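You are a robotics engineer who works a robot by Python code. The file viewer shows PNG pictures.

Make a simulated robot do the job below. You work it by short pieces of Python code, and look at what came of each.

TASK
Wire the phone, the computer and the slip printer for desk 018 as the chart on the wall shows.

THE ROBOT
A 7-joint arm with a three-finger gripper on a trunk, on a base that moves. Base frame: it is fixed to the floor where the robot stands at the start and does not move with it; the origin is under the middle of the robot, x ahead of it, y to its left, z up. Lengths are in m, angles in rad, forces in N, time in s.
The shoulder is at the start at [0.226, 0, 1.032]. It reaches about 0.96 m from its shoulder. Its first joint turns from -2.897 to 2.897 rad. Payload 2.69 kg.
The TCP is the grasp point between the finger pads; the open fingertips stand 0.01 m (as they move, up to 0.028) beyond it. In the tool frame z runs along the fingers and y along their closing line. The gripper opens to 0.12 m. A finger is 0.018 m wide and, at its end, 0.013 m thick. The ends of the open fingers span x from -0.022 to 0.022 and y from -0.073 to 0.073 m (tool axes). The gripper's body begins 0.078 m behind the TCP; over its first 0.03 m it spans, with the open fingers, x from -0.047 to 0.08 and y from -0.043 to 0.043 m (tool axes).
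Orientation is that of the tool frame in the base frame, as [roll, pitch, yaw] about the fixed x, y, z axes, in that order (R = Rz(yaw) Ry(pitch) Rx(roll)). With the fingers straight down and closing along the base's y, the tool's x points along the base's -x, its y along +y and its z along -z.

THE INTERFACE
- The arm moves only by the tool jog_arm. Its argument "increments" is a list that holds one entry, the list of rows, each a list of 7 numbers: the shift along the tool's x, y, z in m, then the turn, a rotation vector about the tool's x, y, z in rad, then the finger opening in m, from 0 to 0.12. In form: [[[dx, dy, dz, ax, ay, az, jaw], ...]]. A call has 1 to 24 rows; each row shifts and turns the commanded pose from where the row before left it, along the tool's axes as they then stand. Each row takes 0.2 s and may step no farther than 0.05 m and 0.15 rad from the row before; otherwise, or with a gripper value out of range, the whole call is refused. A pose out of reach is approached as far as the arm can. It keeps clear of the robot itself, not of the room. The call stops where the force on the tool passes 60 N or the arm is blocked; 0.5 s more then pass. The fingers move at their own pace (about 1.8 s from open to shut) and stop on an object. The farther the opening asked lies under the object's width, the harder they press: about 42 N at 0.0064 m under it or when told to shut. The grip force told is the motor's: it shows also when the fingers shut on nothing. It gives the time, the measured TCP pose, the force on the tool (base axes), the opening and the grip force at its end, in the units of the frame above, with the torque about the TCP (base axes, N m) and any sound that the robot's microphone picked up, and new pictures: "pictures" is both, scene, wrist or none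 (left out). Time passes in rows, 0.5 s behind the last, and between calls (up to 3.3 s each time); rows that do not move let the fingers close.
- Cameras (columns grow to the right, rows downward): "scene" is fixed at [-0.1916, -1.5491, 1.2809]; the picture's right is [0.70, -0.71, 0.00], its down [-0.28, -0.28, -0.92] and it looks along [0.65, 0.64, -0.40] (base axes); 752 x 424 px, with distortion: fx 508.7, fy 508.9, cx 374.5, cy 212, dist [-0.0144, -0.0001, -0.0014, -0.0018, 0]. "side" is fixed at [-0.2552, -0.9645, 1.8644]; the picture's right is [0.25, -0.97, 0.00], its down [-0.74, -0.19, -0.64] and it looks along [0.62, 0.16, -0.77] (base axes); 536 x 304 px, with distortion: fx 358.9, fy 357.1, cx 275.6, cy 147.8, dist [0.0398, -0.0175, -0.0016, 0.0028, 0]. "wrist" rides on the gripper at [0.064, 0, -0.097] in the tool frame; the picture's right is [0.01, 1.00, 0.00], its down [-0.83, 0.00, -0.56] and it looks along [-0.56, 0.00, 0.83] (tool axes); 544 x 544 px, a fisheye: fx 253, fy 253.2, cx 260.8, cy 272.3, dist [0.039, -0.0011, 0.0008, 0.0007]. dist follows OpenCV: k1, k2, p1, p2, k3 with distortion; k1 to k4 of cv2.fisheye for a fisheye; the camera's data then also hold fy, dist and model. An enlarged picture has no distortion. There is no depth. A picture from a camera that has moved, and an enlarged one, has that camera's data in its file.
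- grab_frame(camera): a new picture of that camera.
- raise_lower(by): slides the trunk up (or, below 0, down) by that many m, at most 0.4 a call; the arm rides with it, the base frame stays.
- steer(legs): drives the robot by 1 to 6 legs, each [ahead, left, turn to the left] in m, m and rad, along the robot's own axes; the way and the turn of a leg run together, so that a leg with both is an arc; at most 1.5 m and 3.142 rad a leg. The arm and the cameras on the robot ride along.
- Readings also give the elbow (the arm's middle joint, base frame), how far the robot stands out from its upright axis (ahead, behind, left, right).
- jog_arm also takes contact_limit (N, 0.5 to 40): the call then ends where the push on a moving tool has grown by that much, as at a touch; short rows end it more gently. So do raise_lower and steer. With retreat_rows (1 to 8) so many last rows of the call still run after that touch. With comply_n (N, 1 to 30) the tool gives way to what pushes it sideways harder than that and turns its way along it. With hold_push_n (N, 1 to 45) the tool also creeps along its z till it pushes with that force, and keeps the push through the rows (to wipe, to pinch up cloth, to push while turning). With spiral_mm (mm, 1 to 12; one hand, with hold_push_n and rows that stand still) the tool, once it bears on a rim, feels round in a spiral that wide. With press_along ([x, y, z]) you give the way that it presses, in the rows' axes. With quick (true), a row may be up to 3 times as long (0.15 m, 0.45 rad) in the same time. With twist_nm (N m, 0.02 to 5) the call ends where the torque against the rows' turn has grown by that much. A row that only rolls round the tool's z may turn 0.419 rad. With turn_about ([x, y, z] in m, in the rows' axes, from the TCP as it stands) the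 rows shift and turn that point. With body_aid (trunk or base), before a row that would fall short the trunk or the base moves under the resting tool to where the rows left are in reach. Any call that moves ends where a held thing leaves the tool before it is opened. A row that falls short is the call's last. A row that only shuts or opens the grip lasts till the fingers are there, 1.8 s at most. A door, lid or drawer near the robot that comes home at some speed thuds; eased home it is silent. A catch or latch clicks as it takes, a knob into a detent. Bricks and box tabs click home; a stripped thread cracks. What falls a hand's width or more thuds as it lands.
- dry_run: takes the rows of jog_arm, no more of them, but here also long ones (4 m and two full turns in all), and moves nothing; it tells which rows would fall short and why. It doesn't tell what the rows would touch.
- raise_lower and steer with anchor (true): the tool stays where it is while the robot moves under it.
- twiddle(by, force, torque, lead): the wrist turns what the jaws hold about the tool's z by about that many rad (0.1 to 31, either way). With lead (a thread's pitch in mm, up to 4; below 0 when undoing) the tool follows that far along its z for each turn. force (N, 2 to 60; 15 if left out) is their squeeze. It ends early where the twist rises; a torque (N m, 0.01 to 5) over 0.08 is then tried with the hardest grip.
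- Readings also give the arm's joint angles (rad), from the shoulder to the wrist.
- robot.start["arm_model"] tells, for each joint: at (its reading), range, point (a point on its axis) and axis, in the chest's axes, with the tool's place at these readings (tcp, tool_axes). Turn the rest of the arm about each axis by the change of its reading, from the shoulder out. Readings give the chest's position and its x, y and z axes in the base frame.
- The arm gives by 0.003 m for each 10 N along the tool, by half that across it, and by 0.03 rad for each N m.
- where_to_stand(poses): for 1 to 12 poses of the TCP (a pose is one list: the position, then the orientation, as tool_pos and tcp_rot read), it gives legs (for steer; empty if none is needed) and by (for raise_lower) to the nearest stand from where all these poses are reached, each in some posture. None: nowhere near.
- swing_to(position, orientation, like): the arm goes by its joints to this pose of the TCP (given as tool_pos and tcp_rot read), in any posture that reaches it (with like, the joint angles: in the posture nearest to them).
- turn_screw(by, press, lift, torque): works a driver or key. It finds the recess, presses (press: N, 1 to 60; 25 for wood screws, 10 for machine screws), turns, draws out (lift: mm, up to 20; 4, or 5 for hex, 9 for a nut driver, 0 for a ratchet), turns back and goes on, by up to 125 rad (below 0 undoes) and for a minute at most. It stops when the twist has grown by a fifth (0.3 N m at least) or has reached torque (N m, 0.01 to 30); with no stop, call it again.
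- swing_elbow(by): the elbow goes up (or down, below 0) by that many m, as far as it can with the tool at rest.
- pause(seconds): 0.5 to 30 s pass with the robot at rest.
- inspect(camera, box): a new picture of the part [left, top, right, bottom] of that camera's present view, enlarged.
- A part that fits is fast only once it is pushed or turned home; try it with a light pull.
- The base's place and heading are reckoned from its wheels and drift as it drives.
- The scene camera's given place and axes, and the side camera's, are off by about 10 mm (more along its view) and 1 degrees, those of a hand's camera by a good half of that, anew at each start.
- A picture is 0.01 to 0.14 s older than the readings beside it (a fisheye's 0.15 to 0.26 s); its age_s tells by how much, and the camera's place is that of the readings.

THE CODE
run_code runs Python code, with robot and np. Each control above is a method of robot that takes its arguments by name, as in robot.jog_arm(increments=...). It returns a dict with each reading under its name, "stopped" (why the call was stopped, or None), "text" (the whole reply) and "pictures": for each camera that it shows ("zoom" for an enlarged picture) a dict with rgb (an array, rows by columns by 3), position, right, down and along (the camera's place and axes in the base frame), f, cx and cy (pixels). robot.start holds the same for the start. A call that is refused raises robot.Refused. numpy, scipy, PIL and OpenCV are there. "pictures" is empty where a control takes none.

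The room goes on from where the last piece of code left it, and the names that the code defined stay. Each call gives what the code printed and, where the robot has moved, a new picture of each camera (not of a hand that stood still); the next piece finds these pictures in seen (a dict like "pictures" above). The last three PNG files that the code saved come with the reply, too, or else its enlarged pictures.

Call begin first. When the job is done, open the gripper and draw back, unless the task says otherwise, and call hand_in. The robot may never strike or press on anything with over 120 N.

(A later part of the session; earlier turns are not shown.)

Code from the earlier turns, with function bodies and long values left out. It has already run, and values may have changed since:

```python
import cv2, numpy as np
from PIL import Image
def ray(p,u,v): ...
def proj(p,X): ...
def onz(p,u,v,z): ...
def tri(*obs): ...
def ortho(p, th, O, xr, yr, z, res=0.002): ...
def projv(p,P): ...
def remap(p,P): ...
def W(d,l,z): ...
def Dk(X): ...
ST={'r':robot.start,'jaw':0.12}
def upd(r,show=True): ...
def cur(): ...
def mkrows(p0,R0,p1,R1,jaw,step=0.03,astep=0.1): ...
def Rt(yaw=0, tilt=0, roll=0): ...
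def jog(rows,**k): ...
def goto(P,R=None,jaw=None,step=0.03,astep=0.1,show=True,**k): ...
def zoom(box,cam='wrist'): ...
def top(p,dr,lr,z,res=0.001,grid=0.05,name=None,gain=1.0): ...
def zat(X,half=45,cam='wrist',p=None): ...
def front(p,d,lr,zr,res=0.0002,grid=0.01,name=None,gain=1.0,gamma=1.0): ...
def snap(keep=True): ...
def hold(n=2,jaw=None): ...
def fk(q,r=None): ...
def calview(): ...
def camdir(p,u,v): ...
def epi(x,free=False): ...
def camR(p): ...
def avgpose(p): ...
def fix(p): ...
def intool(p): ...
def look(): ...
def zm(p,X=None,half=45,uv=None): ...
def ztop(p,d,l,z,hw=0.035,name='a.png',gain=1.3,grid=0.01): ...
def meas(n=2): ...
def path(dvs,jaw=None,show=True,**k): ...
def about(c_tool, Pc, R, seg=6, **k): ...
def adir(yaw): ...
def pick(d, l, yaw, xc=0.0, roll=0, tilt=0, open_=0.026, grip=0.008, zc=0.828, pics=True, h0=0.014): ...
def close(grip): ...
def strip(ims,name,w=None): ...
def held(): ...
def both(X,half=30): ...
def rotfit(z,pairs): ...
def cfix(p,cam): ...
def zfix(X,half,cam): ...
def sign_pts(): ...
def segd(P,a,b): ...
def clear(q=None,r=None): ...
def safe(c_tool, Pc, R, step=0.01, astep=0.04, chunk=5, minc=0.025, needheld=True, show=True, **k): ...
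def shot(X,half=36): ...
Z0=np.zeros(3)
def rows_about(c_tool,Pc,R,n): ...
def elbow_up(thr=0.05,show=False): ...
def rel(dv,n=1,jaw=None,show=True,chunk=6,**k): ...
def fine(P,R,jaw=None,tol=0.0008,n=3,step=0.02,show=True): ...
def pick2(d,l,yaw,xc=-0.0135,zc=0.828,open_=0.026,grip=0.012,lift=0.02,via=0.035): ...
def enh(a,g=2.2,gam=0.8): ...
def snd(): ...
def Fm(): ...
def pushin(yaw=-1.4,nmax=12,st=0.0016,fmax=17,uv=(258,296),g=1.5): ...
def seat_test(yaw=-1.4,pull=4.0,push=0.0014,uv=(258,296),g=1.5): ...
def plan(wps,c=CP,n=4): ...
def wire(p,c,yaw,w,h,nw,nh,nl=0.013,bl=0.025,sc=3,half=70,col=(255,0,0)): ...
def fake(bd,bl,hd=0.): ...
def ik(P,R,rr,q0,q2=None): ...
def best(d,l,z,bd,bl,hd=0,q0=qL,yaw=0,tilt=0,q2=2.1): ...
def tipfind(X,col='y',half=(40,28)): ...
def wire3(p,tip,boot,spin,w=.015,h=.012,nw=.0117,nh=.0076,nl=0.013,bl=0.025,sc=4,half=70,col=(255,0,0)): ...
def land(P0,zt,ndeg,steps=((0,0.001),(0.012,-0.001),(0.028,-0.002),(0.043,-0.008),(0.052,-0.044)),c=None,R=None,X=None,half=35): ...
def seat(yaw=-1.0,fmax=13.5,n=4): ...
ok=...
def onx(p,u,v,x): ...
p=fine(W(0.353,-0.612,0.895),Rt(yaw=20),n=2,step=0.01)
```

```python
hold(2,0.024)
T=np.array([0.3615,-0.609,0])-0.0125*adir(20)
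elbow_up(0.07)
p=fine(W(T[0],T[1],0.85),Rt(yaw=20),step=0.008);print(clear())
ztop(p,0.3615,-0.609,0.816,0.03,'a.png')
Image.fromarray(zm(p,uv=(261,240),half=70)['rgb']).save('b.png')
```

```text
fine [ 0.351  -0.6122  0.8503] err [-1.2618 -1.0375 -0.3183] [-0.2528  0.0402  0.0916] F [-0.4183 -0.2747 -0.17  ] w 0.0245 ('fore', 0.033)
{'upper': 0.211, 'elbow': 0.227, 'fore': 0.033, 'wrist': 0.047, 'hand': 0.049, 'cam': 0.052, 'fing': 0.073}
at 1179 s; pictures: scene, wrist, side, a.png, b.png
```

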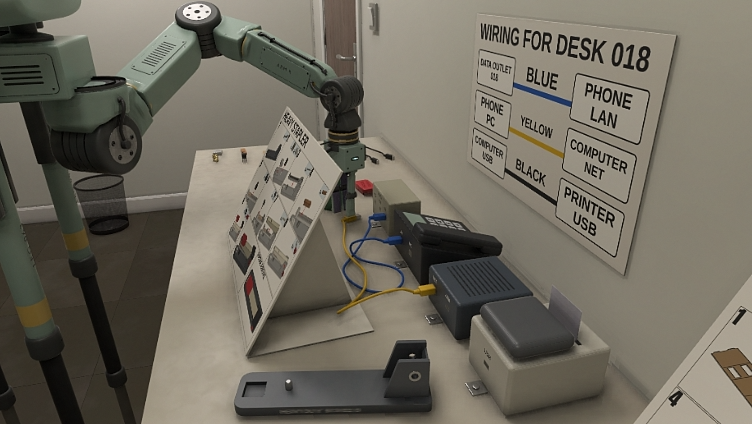

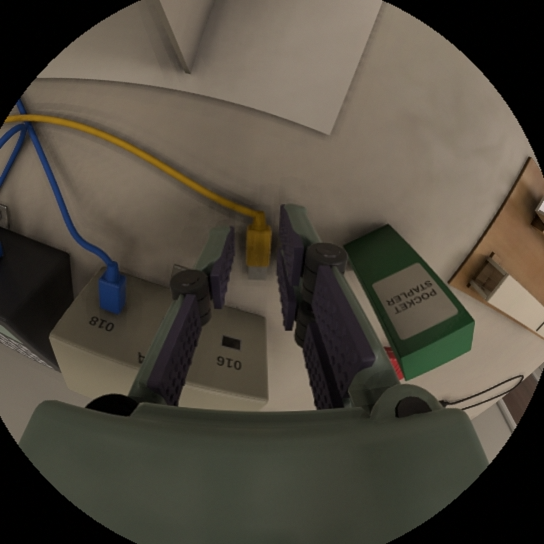

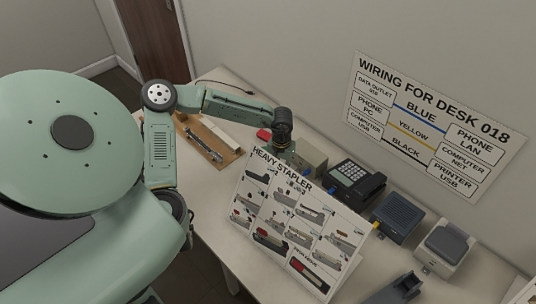

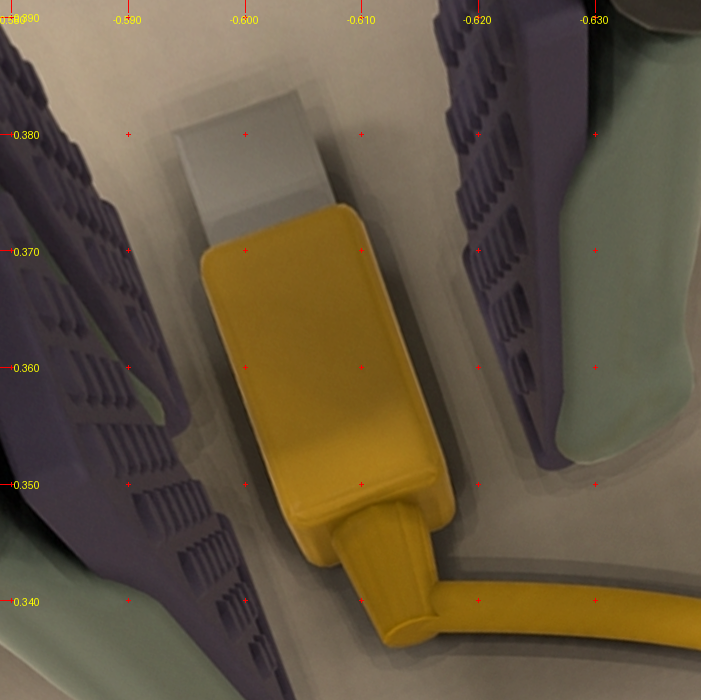

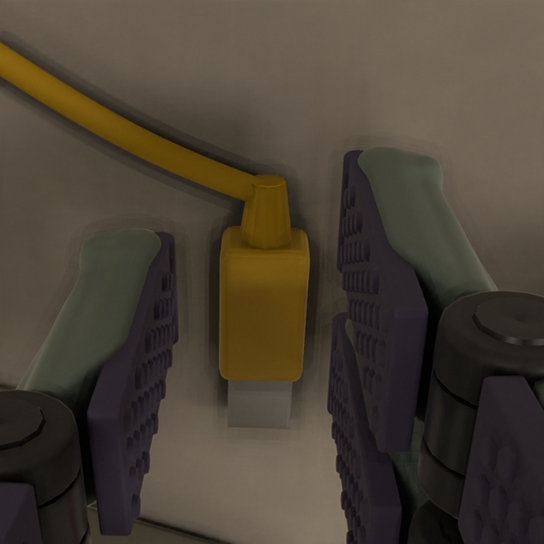

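```python
print(pick2(0.3605,-0.6065,18.5,xc=-0.0125,open_=0.024,grip=0.012,lift=0.02,via=0))
```

```text
fine [ 0.3495 -0.6111  0.8423] err [-0.8051  0.661   0.663 ] [ 0.0302 -0.0256 -0.1021] F [-0.072   0.0034  0.27  ] w 0.0245 ('fore', 0.029)
touch z 0.8289999999999998 stopped in row 3: the force on the tool changed by as much as was asked; the commanded pose now lies on the row's line, as far along as the tool got
t 1190.9 stop None desk [ 0.3502 -0.61    0.8286] F [ 0.0515 -0.0857  0.5   ] w 0.0154 ff 14.0
t 1193.7 stop None desk [ 0.3498 -0.611   0.8486] F [0.0853 0.6346 0.3   ] w 0.0154 ff 14.5
   clear ('fore', 0.032)
t 1194.3 stop None desk [ 0.3498 -0.6108  0.8486] F [ 0.2917 -0.2914  0.    ] w 0.0154 ff 14.5
True
at 1194 s; pictures: scene, wrist, side, a.png
```

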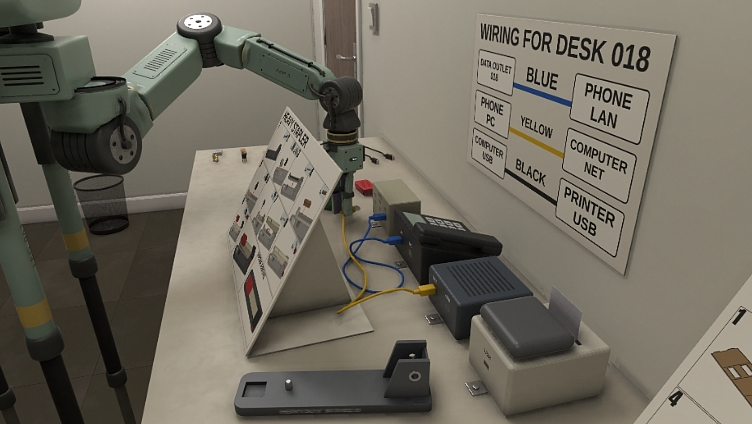

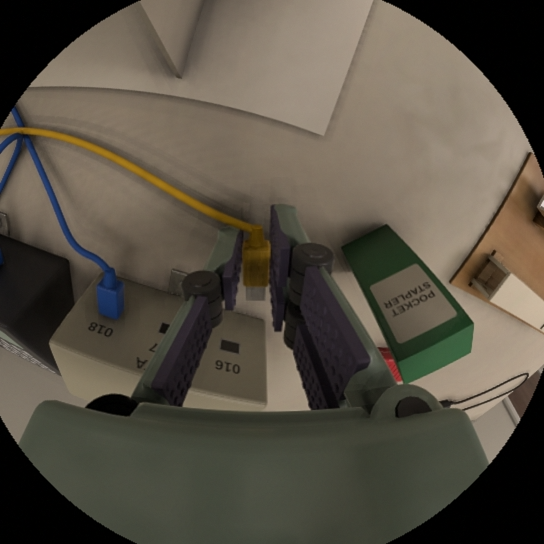

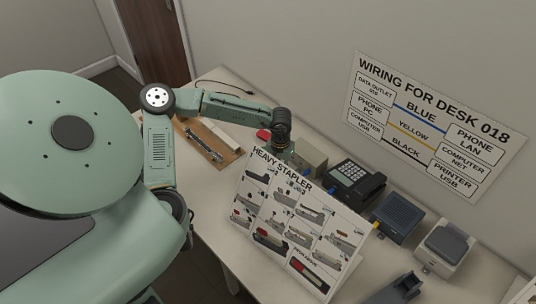

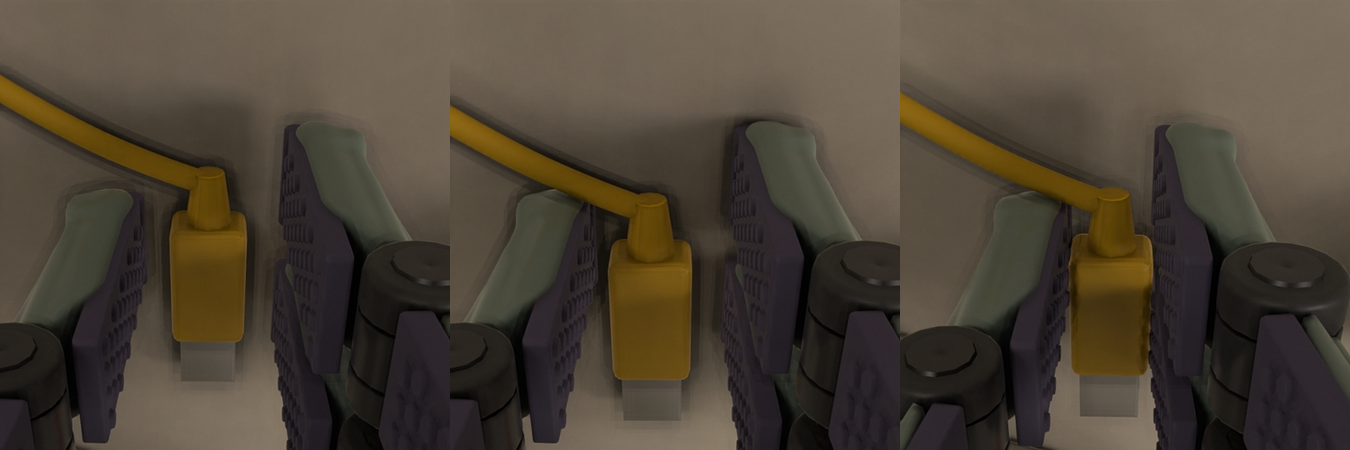

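```python
ims=[]
for P,R in [(W(0.362,-0.63,0.90),Rt(yaw=10)),(W(0.365,-0.74,0.915),Rt(yaw=0)),(W(0.362,-0.858,0.905),Rt(yaw=0))]:
    ok=safe(Z0,P,R,step=0.008,chunk=4,minc=0.015)
    ims.append(shot(W(0.35,-0.85,0.85),85))
    if not ok: break
strip(ims,'a.png',480)
```

```text
at [ 0.3614 -0.6297  0.8978] ang err 0.2 elbow [ 0.0892 -0.4041  1.213 ] q [-1.019, 2.107, 1.691, 1.897, -2.058, -1.304, -0.948] w 0.0154 worst 0.042 {'upper': 0.21, 'elbow': 0.224, 'fore': 0.062, 'wrist': 0.075, 'hand': 0.06, 'cam': 0.052, 'fing': 0.083}
at [ 0.3667 -0.7405  0.9171] ang err 0.2 elbow [ 0.1419 -0.4666  1.224 ] q [-0.763, 2.136, 1.695, 1.838, -2.103, -1.328, -0.967] w 0.0154 worst 0.039 {'upper': 0.17, 'elbow': 0.164, 'fore': 0.073, 'wrist': 0.082, 'hand': 0.057, 'cam': 0.039, 'fing': 0.087}
at [ 0.3615 -0.8572  0.9054] ang err 0.3 elbow [ 0.196  -0.539   1.1994] q [-0.464, 2.059, 1.716, 1.733, -2.046, -1.368, -1.178] w 0.0154 worst 0.035 {'upper': 0.1, 'elbow': 0.084, 'fore': 0.061, 'wrist': 0.065, 'hand': 0.045, 'cam': 0.035, 'fing': 0.089}
at 1212 s; pictures: scene, wrist, side, a.png
```

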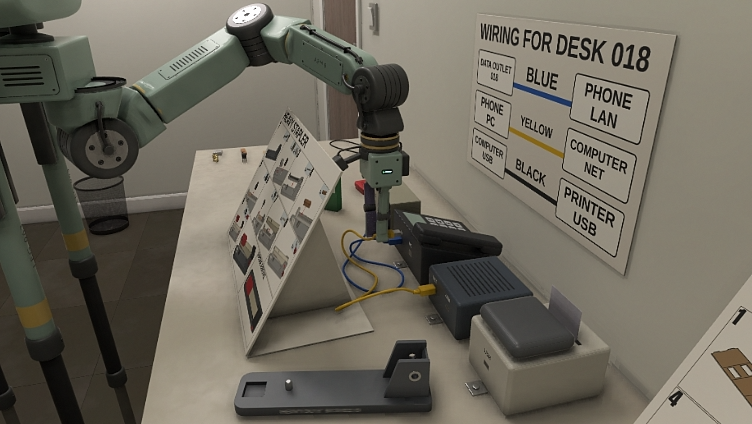

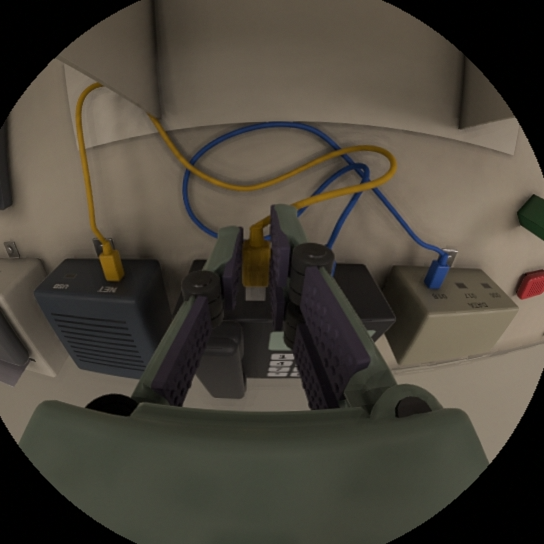

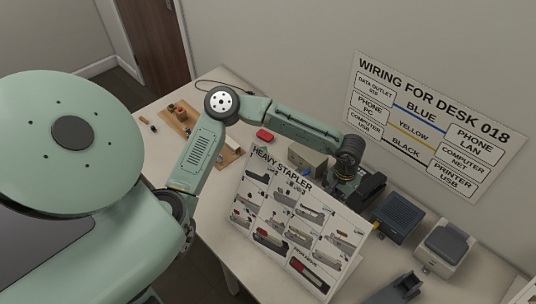

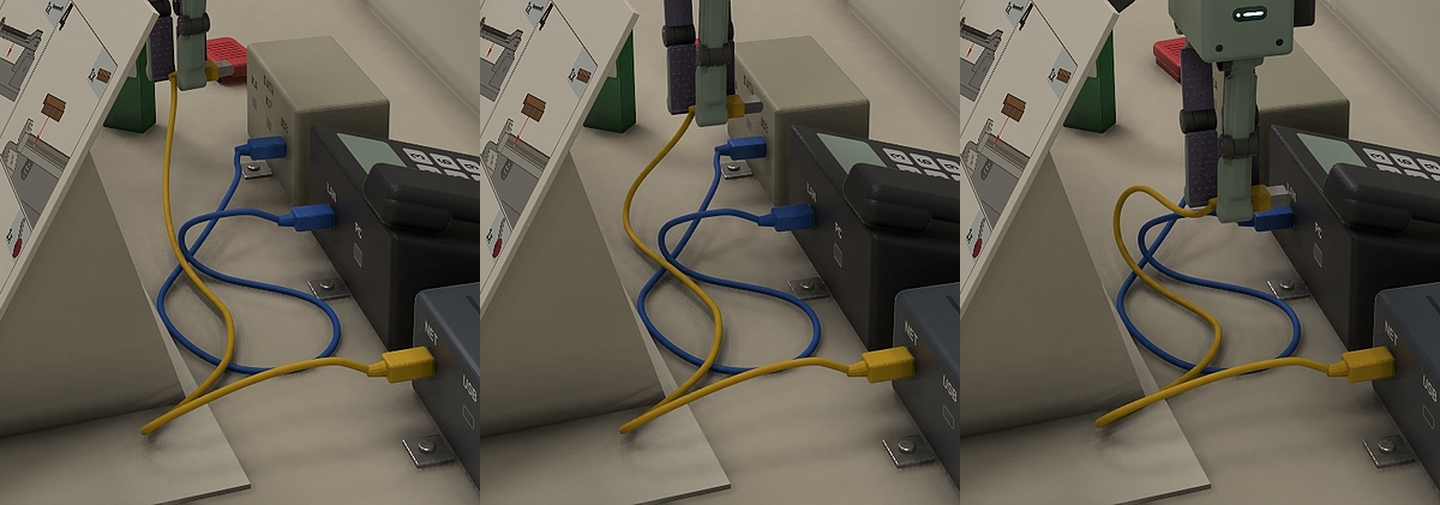

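```python
elbow_up(0.07)
p=fine(W(0.368,-0.857,0.8615),Rt(yaw=-0.5),step=0.008);print(clear())
zz=zm(p,uv=(258,296),half=32);Image.fromarray(enh(zz['rgb'],2.2)).save('a.png')
Image.fromarray(zfix(W(0.40,-0.87,0.90),45,'scene')['rgb']).save('b.png')
```

```text
fine [ 0.3676 -0.8581  0.8624] err [ 0.3643  1.1498 -0.9308] [0.2697 0.2056 0.1456] F [-0.038   0.4905  0.04  ] w 0.0154 ('fore', 0.045)
{'upper': 0.107, 'elbow': 0.092, 'fore': 0.045, 'wrist': 0.05, 'hand': 0.05, 'cam': 0.062, 'fing': 0.085}
at 1219 s; pictures: scene, wrist, side, a.png, b.png
```

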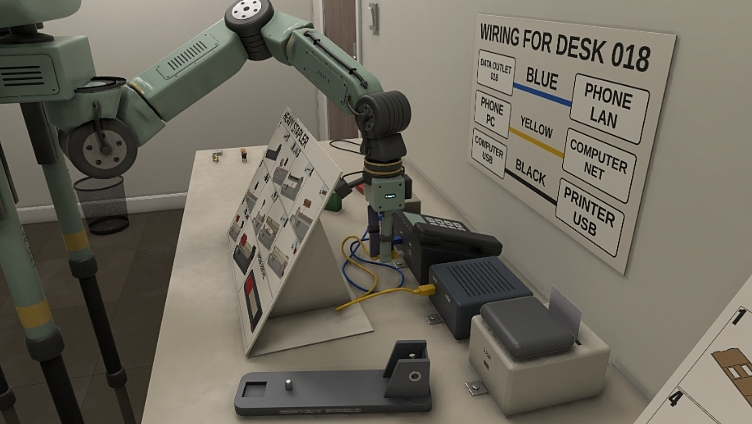

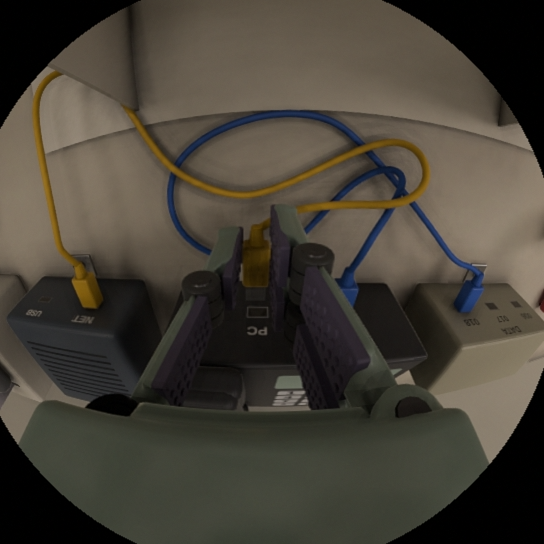

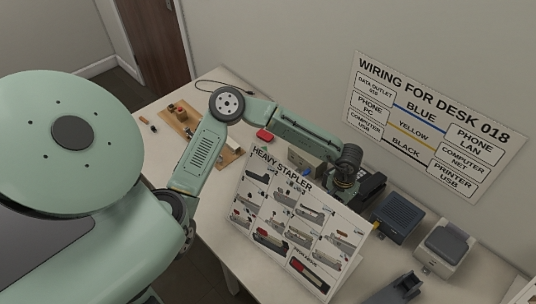

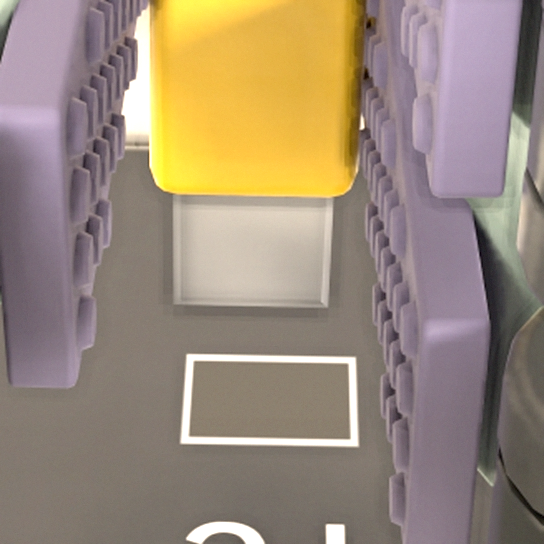

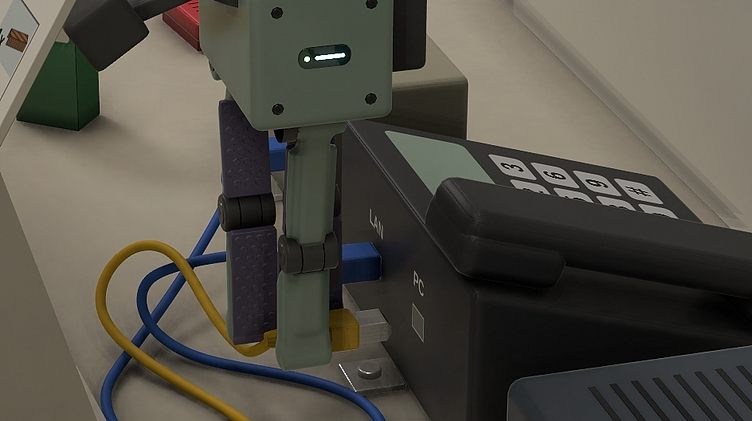

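```python
p=fine(W(0.378,-0.8567,0.861),Rt(yaw=-0.5),step=0.004,tol=0.0006)
zz=zm(p,uv=(258,296),half=32);Image.fromarray(enh(zz['rgb'],2.2)).save('a.png')
Image.fromarray(zfix(W(0.40,-0.87,0.89),35,'scene')['rgb']).save('b.png')
```

```text
fine [ 0.3782 -0.8567  0.8603] err [-0.1882 -0.0169  0.7114] [ 0.1177  0.2878 -0.4531] F [ 0.3758 -0.3925 -0.2   ] w 0.0154 ('fore', 0.048)
at 1223 s; pictures: scene, wrist, side, a.png, b.png
```

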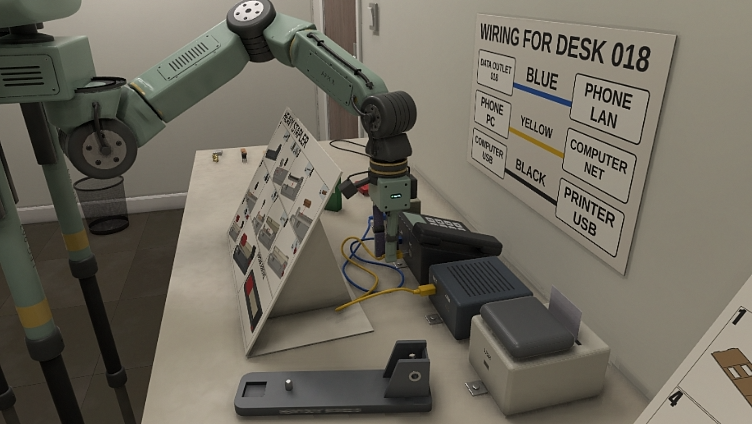

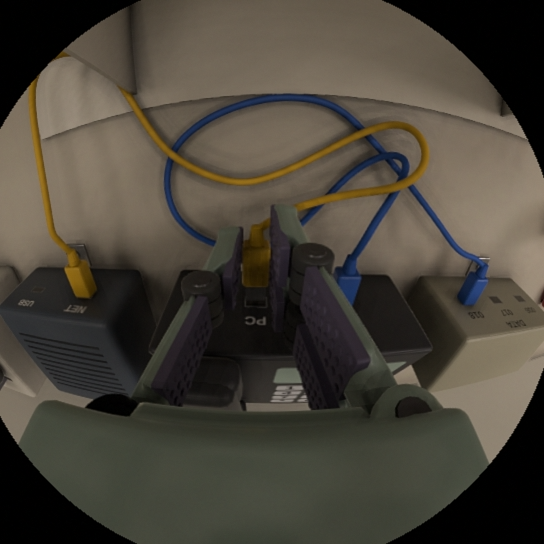

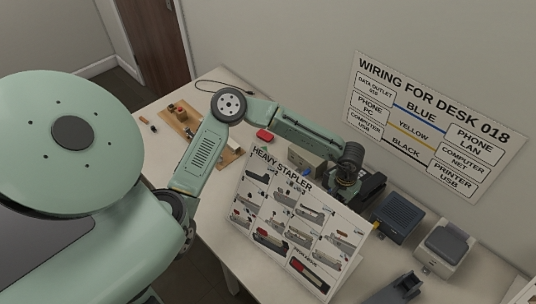

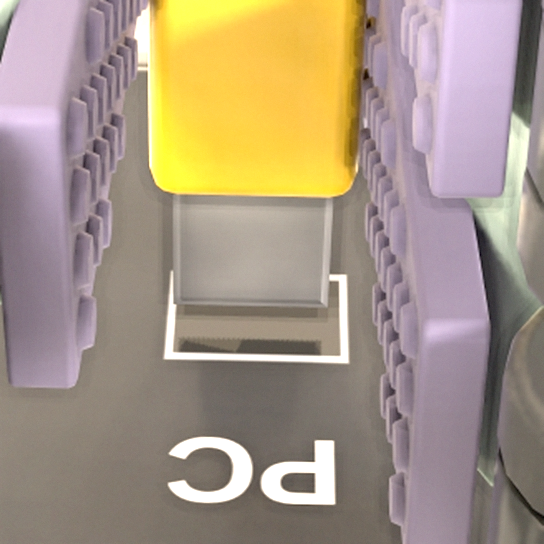

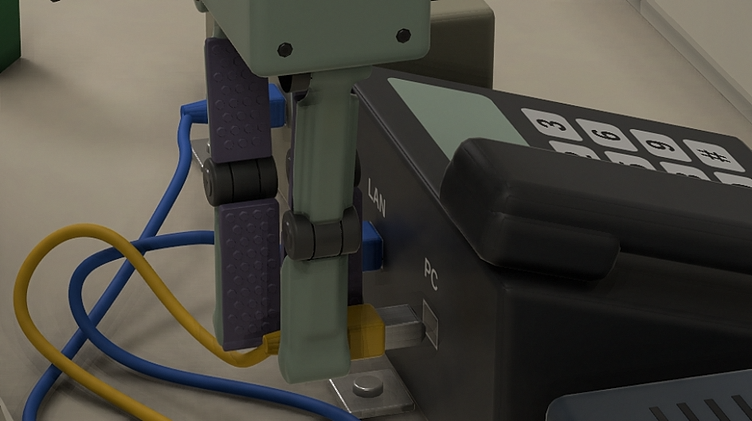

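```python
r=rel([0.002,0.0003,0.0005],2,contact_limit=3);p=meas(3);upd(ST['r'])
z1=zm(p,uv=(258,296),half=32)
r=rel([0.003,0,0],3,contact_limit=3);p=meas(3);upd(ST['r'])
z2=zm(p,uv=(258,296),half=32)
strip([enh(z1['rgb'],2.0),enh(z2['rgb'],2.0)],'a.png',544)
```

```text
t 1224.1 stop None desk [ 0.3789 -0.8554  0.8615] F [ 0.018  -1.3891 -0.2   ] w 0.0154 ff 14.1
   clear ('fore', 0.045)
t 1224.8 stop None desk [ 0.3787 -0.8552  0.8613] F [-0.1376  0.6173 -0.5   ] w 0.0154 ff 13.7
t 1225.8 stop None desk [ 0.3823 -0.8554  0.8614] F [ 0.5496 -1.303  -1.    ] w 0.0154 ff 14.2
   clear ('fore', 0.038)
t 1226.5 stop None desk [ 0.3821 -0.8554  0.8613] F [-0.2741 -0.5147  0.6   ] w 0.0154 ff 14.0
at 1227 s; pictures: scene, wrist, side, a.png
```

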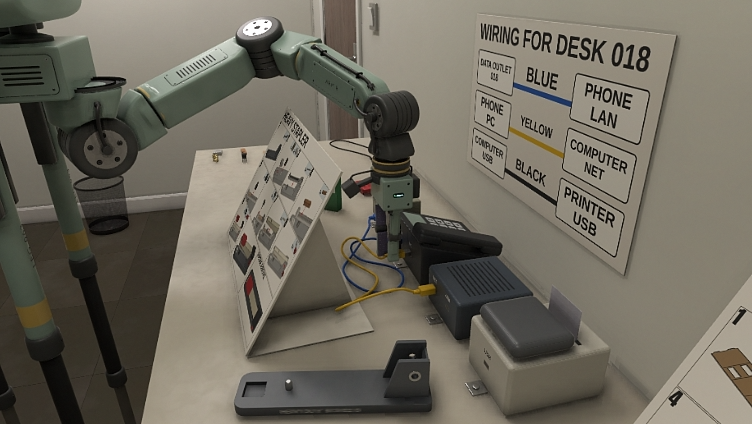

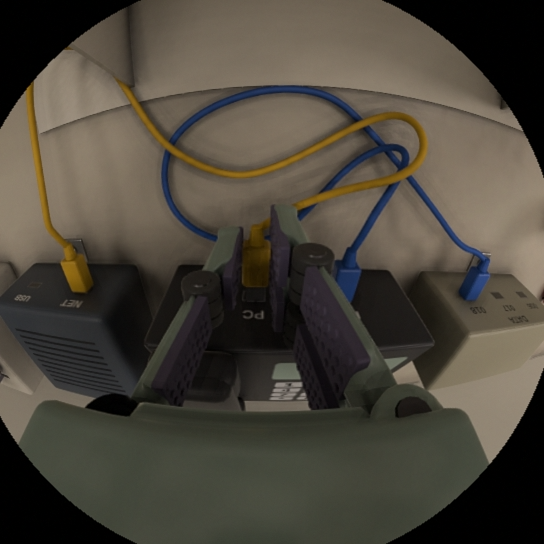

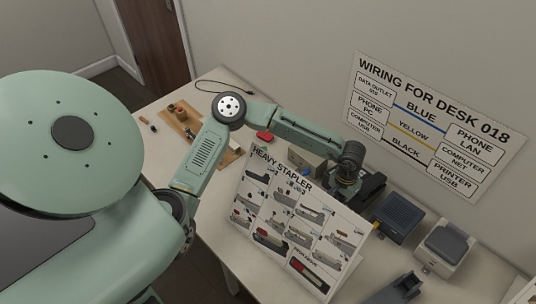

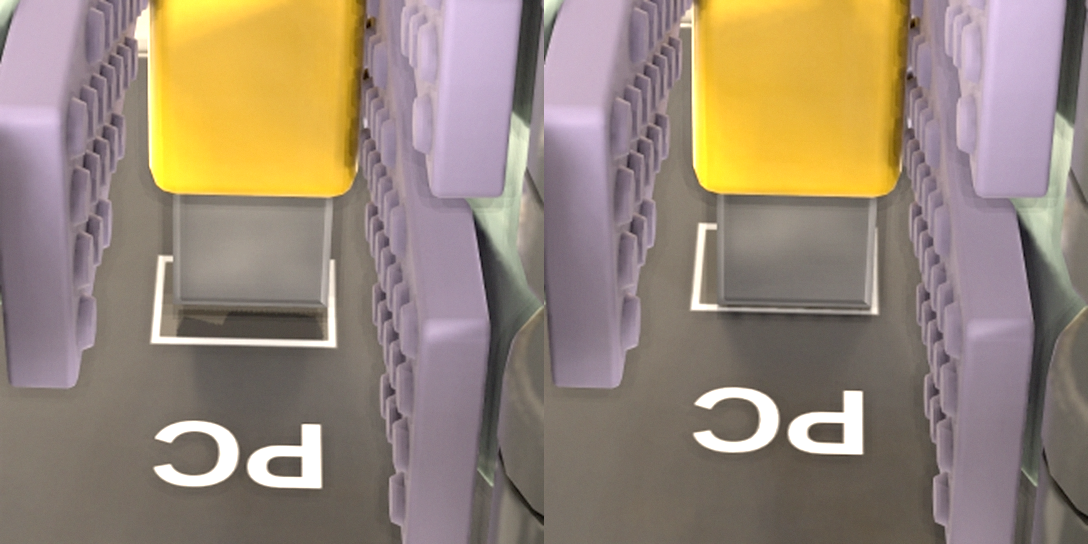

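```python
r=rel([0,-0.0008,-0.0009],1);p=meas(3);upd(ST['r'])
z1=zm(p,uv=(258,296),half=32)
r=rel([0.003,0,0],3,contact_limit=3);p=meas(3);upd(ST['r'])
z2=zm(p,uv=(258,296),half=32)
strip([enh(z1['rgb'],2.0),enh(z2['rgb'],2.0)],'a.png',544)
```

```text
t 1227.1 stop None desk [ 0.3833 -0.8571  0.8602] F [ 0.6688  0.0519 -0.6   ] w 0.0154 ff 13.7
   clear ('fore', 0.034)
t 1227.8 stop None desk [ 0.3834 -0.8568  0.8602] F [-0.241   1.3718  0.1   ] w 0.0154 ff 14.4
t 1228.8 stop None desk [ 0.3857 -0.8559  0.8599] F [-2.1959  1.1305 -0.5   ] w 0.0154 ff 14.2
   clear ('fore', 0.027)
t 1229.5 stop None desk [ 0.3858 -0.8559  0.8599] F [-2.2467  0.05   -0.8   ] w 0.0154 ff 13.5
at 1230 s; pictures: scene, wrist, side, a.png
```

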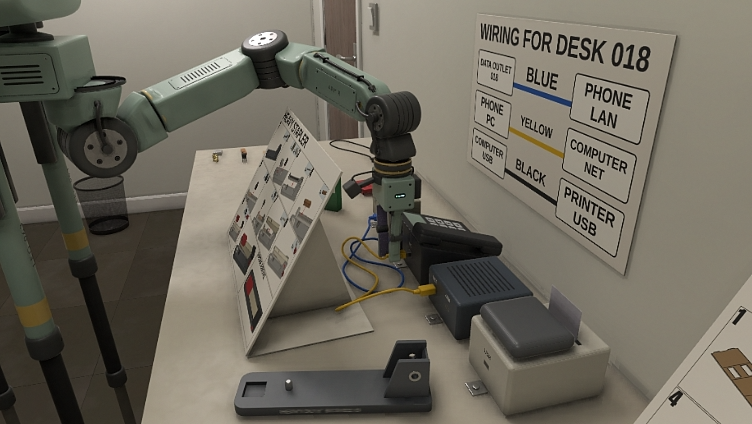

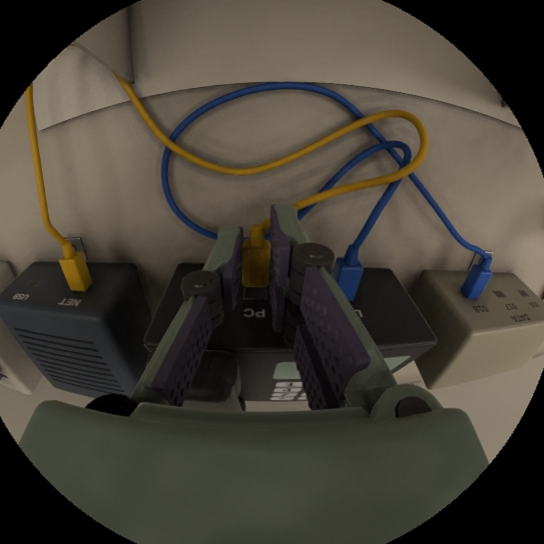

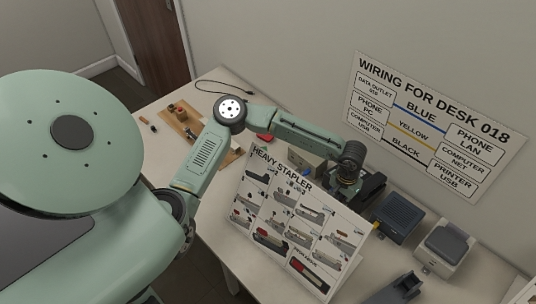

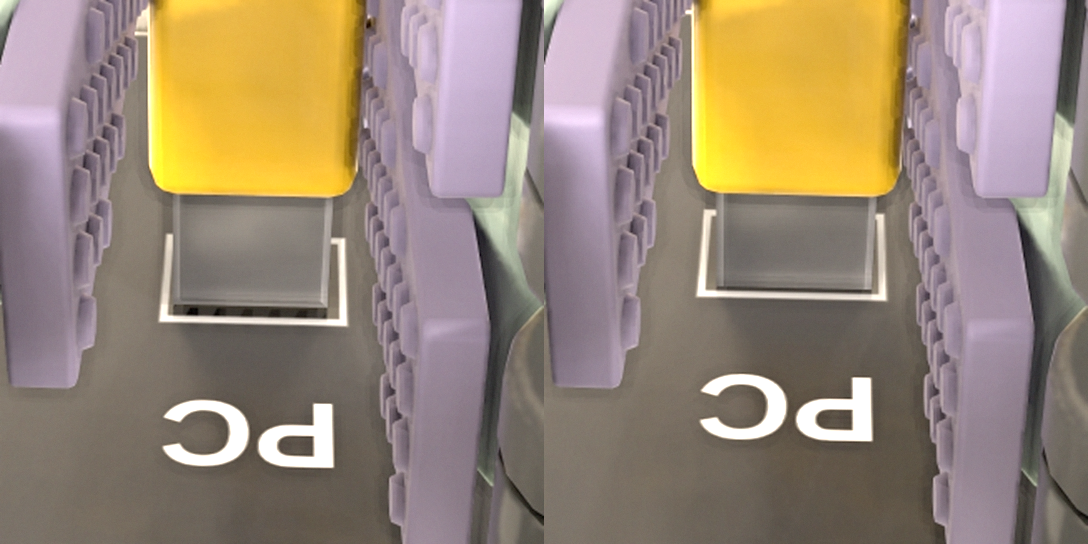

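```python
elbow_up(0.05);hold(3)
pushin(yaw=-1.0,nmax=14,g=2.0)
Image.fromarray(zfix(W(0.40,-0.87,0.89),35,'scene')['rgb']).save('b.png')
```

```text
0 [ 0.3882 -0.8553  0.8599] [-2.9978 -0.0396 -0.83  ] None [] 0.0154 0.05
1 [ 0.3884 -0.8553  0.8589] [-3.5653 -0.2406 -2.82  ] None [] 0.0154 0.049
2 [ 0.3889 -0.8554  0.8589] [-5.4638 -0.2264 -0.16  ] None [] 0.0154 0.047
3 [ 0.3907 -0.8555  0.8589] [-8.3271  1.2964  2.25  ] None [] 0.0154 0.044
4 [ 0.3913 -0.8555  0.8591] [-9.8021  1.5184  0.24  ] None [] 0.0154 0.041
5 [ 0.3917 -0.8564  0.8607] [-9.0585 -0.0297 -0.96  ] None [] 0.0154 0.037
6 [ 0.3939 -0.8549  0.8597] [-8.837  -0.5733 -0.88  ] None ['heard: snap'] 0.0154 0.033
at 1240 s; pictures: scene, wrist, side, a.png, b.png
```

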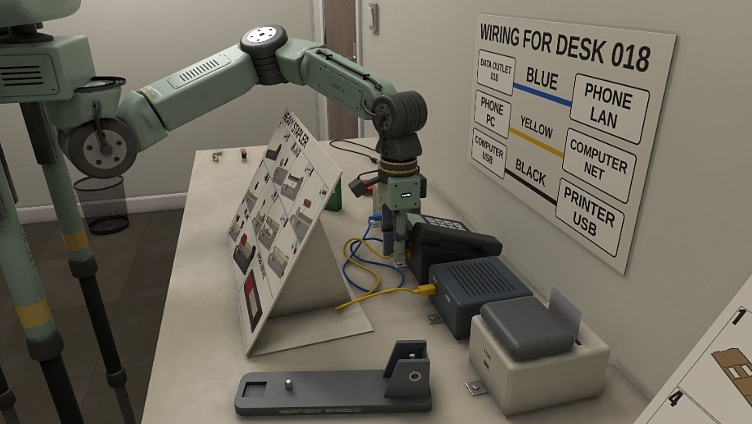

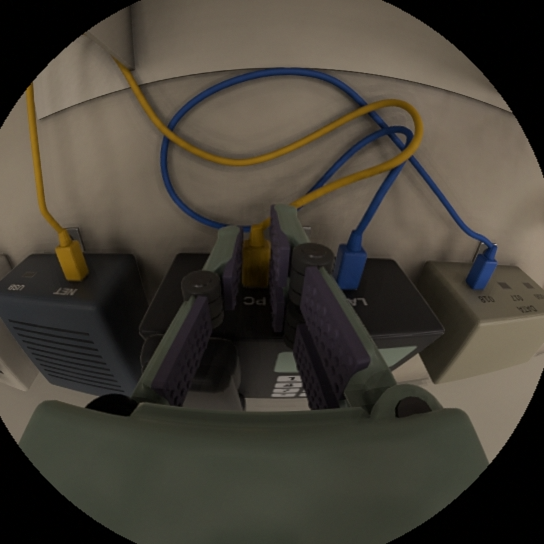

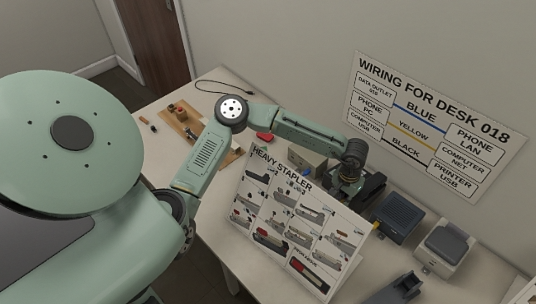

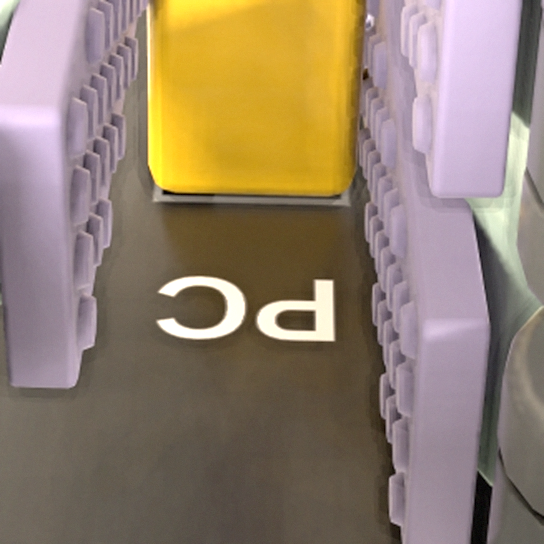

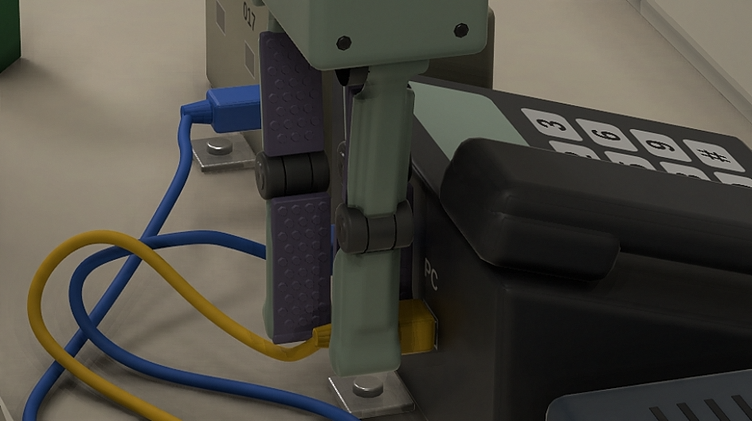

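```python
elbow_up(0.05);hold(2)
seat(fmax=12.5,n=3)
seat_test(yaw=-1.0,push=0.0,g=2.0)
hold(1,0.024);hold(3);upd(ST['r']);elbow_up(0.06)
rel([-0.008,0,0.015],4);elbow_up(0.06);rel([-0.004,0,0.025],3)
ok=safe(Z0,W(0.385,-0.85,0.97),Rt(yaw=0),step=0.012,needheld=False,minc=0.015,chunk=4)
```

```text
seat [ 0.394  -0.8556  0.8602] [-8.9706 -0.8169 -0.47  ] []
seat [ 0.3941 -0.8556  0.8603] [-11.0921  -0.7033  -0.01  ] []
seat [ 0.3942 -0.8557  0.8603] [-14.2209   0.31     0.34  ] []
push [ 0.3937 -0.8566  0.8601] [-13.917   -0.1957   0.7   ] []
0 [ 0.3942 -0.8558  0.8602] [-11.282    1.2242  -0.35  ] [] []
1 [ 0.3942 -0.8558  0.8601] [-9.1257  0.3732 -0.03  ] [] []
2 [ 0.3941 -0.8557  0.8601] [-6.5593 -0.7913 -0.35  ] [] []
3 [ 0.3941 -0.8556  0.86  ] [-4.6457 -0.3065 -0.92  ] [] []
4 [ 0.394  -0.8557  0.8599] [-0.6996 -0.2337 -0.33  ] [] []
5 [ 0.3938 -0.8556  0.8598] [ 4.4533 -1.8391 -0.78  ] [] []
rest [-2.6982 -1.8779 -2.03  ]
t 1256.1 stop None desk [ 0.3939 -0.8557  0.8601] F [ 0.2741  0.5147 -0.6   ] w 0.0245 ff 0.0
t 1258.3 stop None desk [ 0.3893 -0.8548  0.8757] F [1.2519 0.0522 0.    ] w 0.0245 ff 0.0
   clear ('fore', 0.052)
t 1260.1 stop None desk [ 0.3833 -0.8555  0.8998] F [-0.2402  0.2056 -0.5   ] w 0.0245 ff 0.0
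   clear ('cam', 0.056)
at [ 0.3857 -0.8501  0.9727] ang err 0.3 elbow [ 0.2006 -0.5367  1.1913] q [-0.463, 2.033, 1.567, 1.588, -2.032, -1.564, -1.122] w 0.0245 worst 0.033 {'upper': 0.099, 'elbow': 0.082, 'fore': 0.087, 'wrist': 0.129, 'hand': 0.067, 'cam': 0.033, 'fing': 0.088}
at 1262 s; pictures: scene, wrist, side, a.png
```

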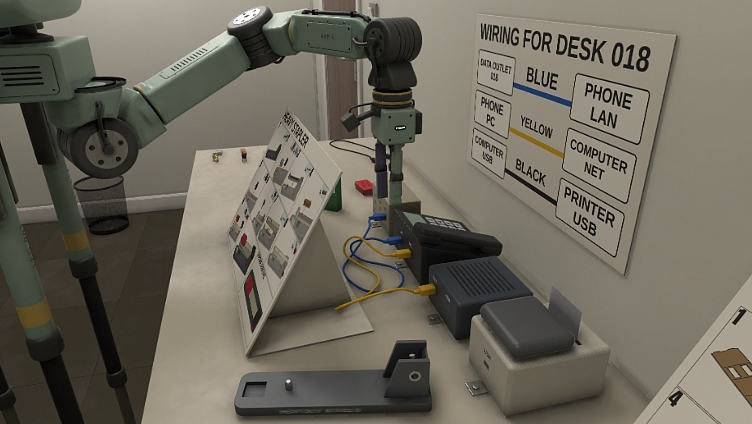

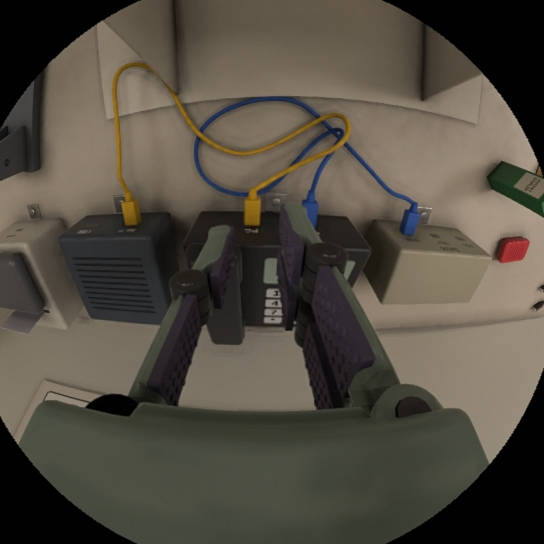

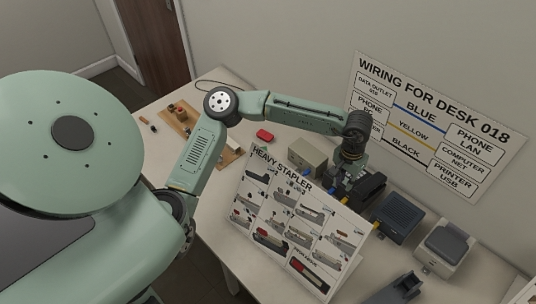

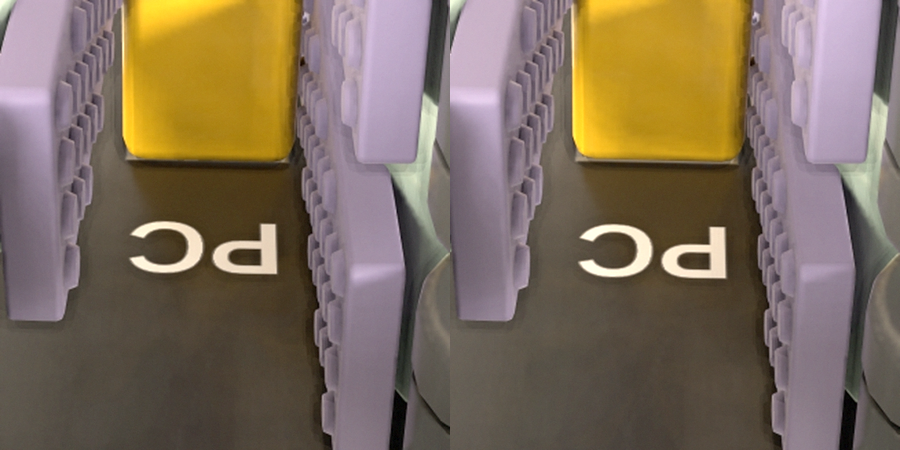

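```python
a=zfix(W(0.415,-1.037,0.84),25,'scene');b=zfix(W(0.415,-1.17,0.84),25,'scene');c=zfix(W(0.555,-0.215,0.815),18,'scene')
strip([enh(a['rgb'],1.8),enh(b['rgb'],1.3)],'a.png',700)
Image.fromarray(enh(c['rgb'],1.5)).save('b.png')
d=zfix(W(0.38,-1.15,0.83),45,'side');Image.fromarray(enh(d['rgb'],1.4)).resize((1072,612),Image.LANCZOS).save('c.png')
```

```text
at 1262 s; pictures: a.png, b.png, c.png
```

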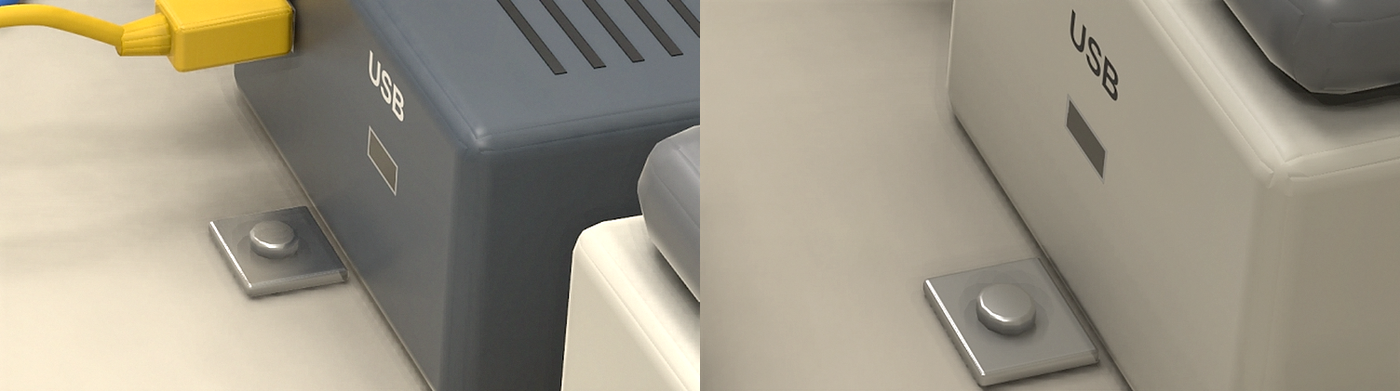

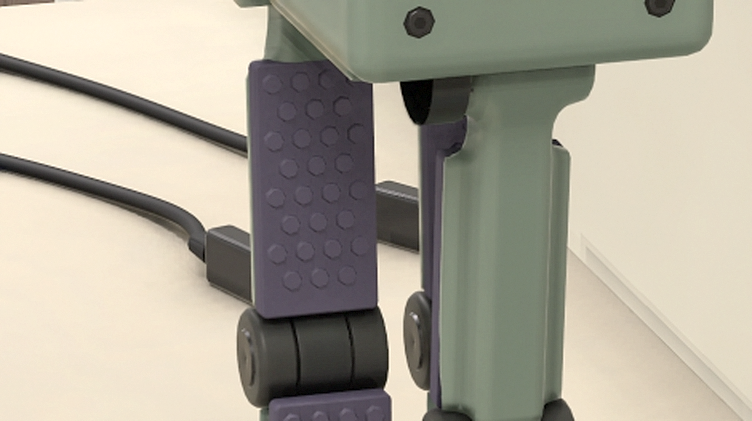

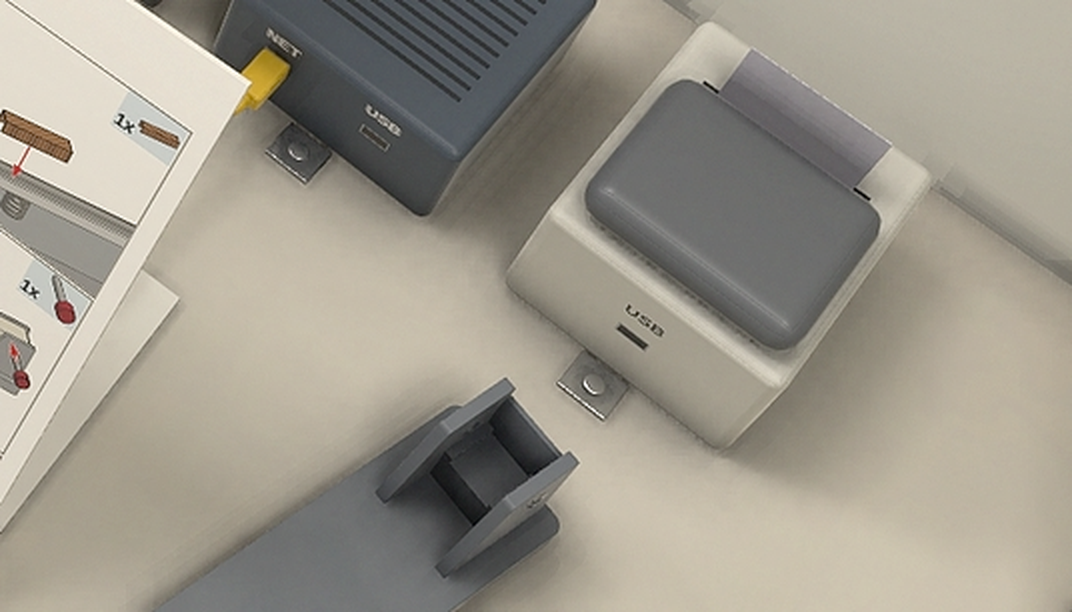

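```python
ok=safe(Z0,W(0.39,-0.72,1.02),Rt(yaw=0),step=0.02,needheld=False,chunk=4)
if ok: ok=safe(Z0,W(0.385,-0.58,1.10),Rt(yaw=0),step=0.02,needheld=False,chunk=4)
print(clear())
if ok:
    r=upd(robot.steer(legs=[[0,0.33,0]]));print(Dk([*r['robot x, y, heading'][:2],0]),r['robot x, y, heading'])
    ok=safe(Z0,W(0.47,-0.20,0.95),Rt(yaw=-20,tilt=5),step=0.02,needheld=False)
    p=meas(2)
    top(p,(0.32,0.64),(-0.46,0.05),0.810,res=0.0005,name='a.png')
```

```text
at [ 0.3898 -0.7186  1.0191] ang err 0.4 elbow [ 0.1582 -0.4491  1.1754] q [-0.757, 1.957, 1.34, 1.635, -1.977, -1.754, -0.96] w 0.0245 worst 0.049 {'upper': 0.148, 'elbow': 0.138, 'fore': 0.105, 'wrist': 0.174, 'hand': 0.087, 'cam': 0.065, 'fing': 0.101}
at [ 0.384  -0.5817  1.1004] ang err 0.5 elbow [ 0.1047 -0.4032  1.1937] q [-0.972, 2.002, 1.211, 1.477, -1.995, -1.941, -0.653] w 0.0245 worst 0.092 {'upper': 0.199, 'elbow': 0.207, 'fore': 0.184, 'wrist': 0.247, 'hand': 0.132, 'cam': 0.133, 'fing': 0.107}
{'upper': 0.199, 'elbow': 0.207, 'fore': 0.184, 'wrist': 0.247, 'hand': 0.132, 'cam': 0.133, 'fing': 0.107}
t 1270.7 stop None desk [ 0.3848 -0.2593  1.1004] F [ 0.1545 -0.2572 -0.3   ] w 0.0245 ff 0.0
[-0.3319 -0.3329  0.    ] [0.0471, -0.1914, -0.536]
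at [ 0.4698 -0.1985  0.9496] ang err 0.3 elbow [ 0.1235 -0.0566  1.0967] q [-0.963, 1.735, 1.361, 1.424, -1.696, -1.71, -0.133] w 0.0245 worst 0.348 {'upper': 0.348, 'elbow': 0.491, 'fore': 0.43, 'wrist': 0.42, 'hand': 0.41, 'cam': 0.438, 'fing': 0.432}
at 1274 s; pictures: scene, wrist, side, a.png
```

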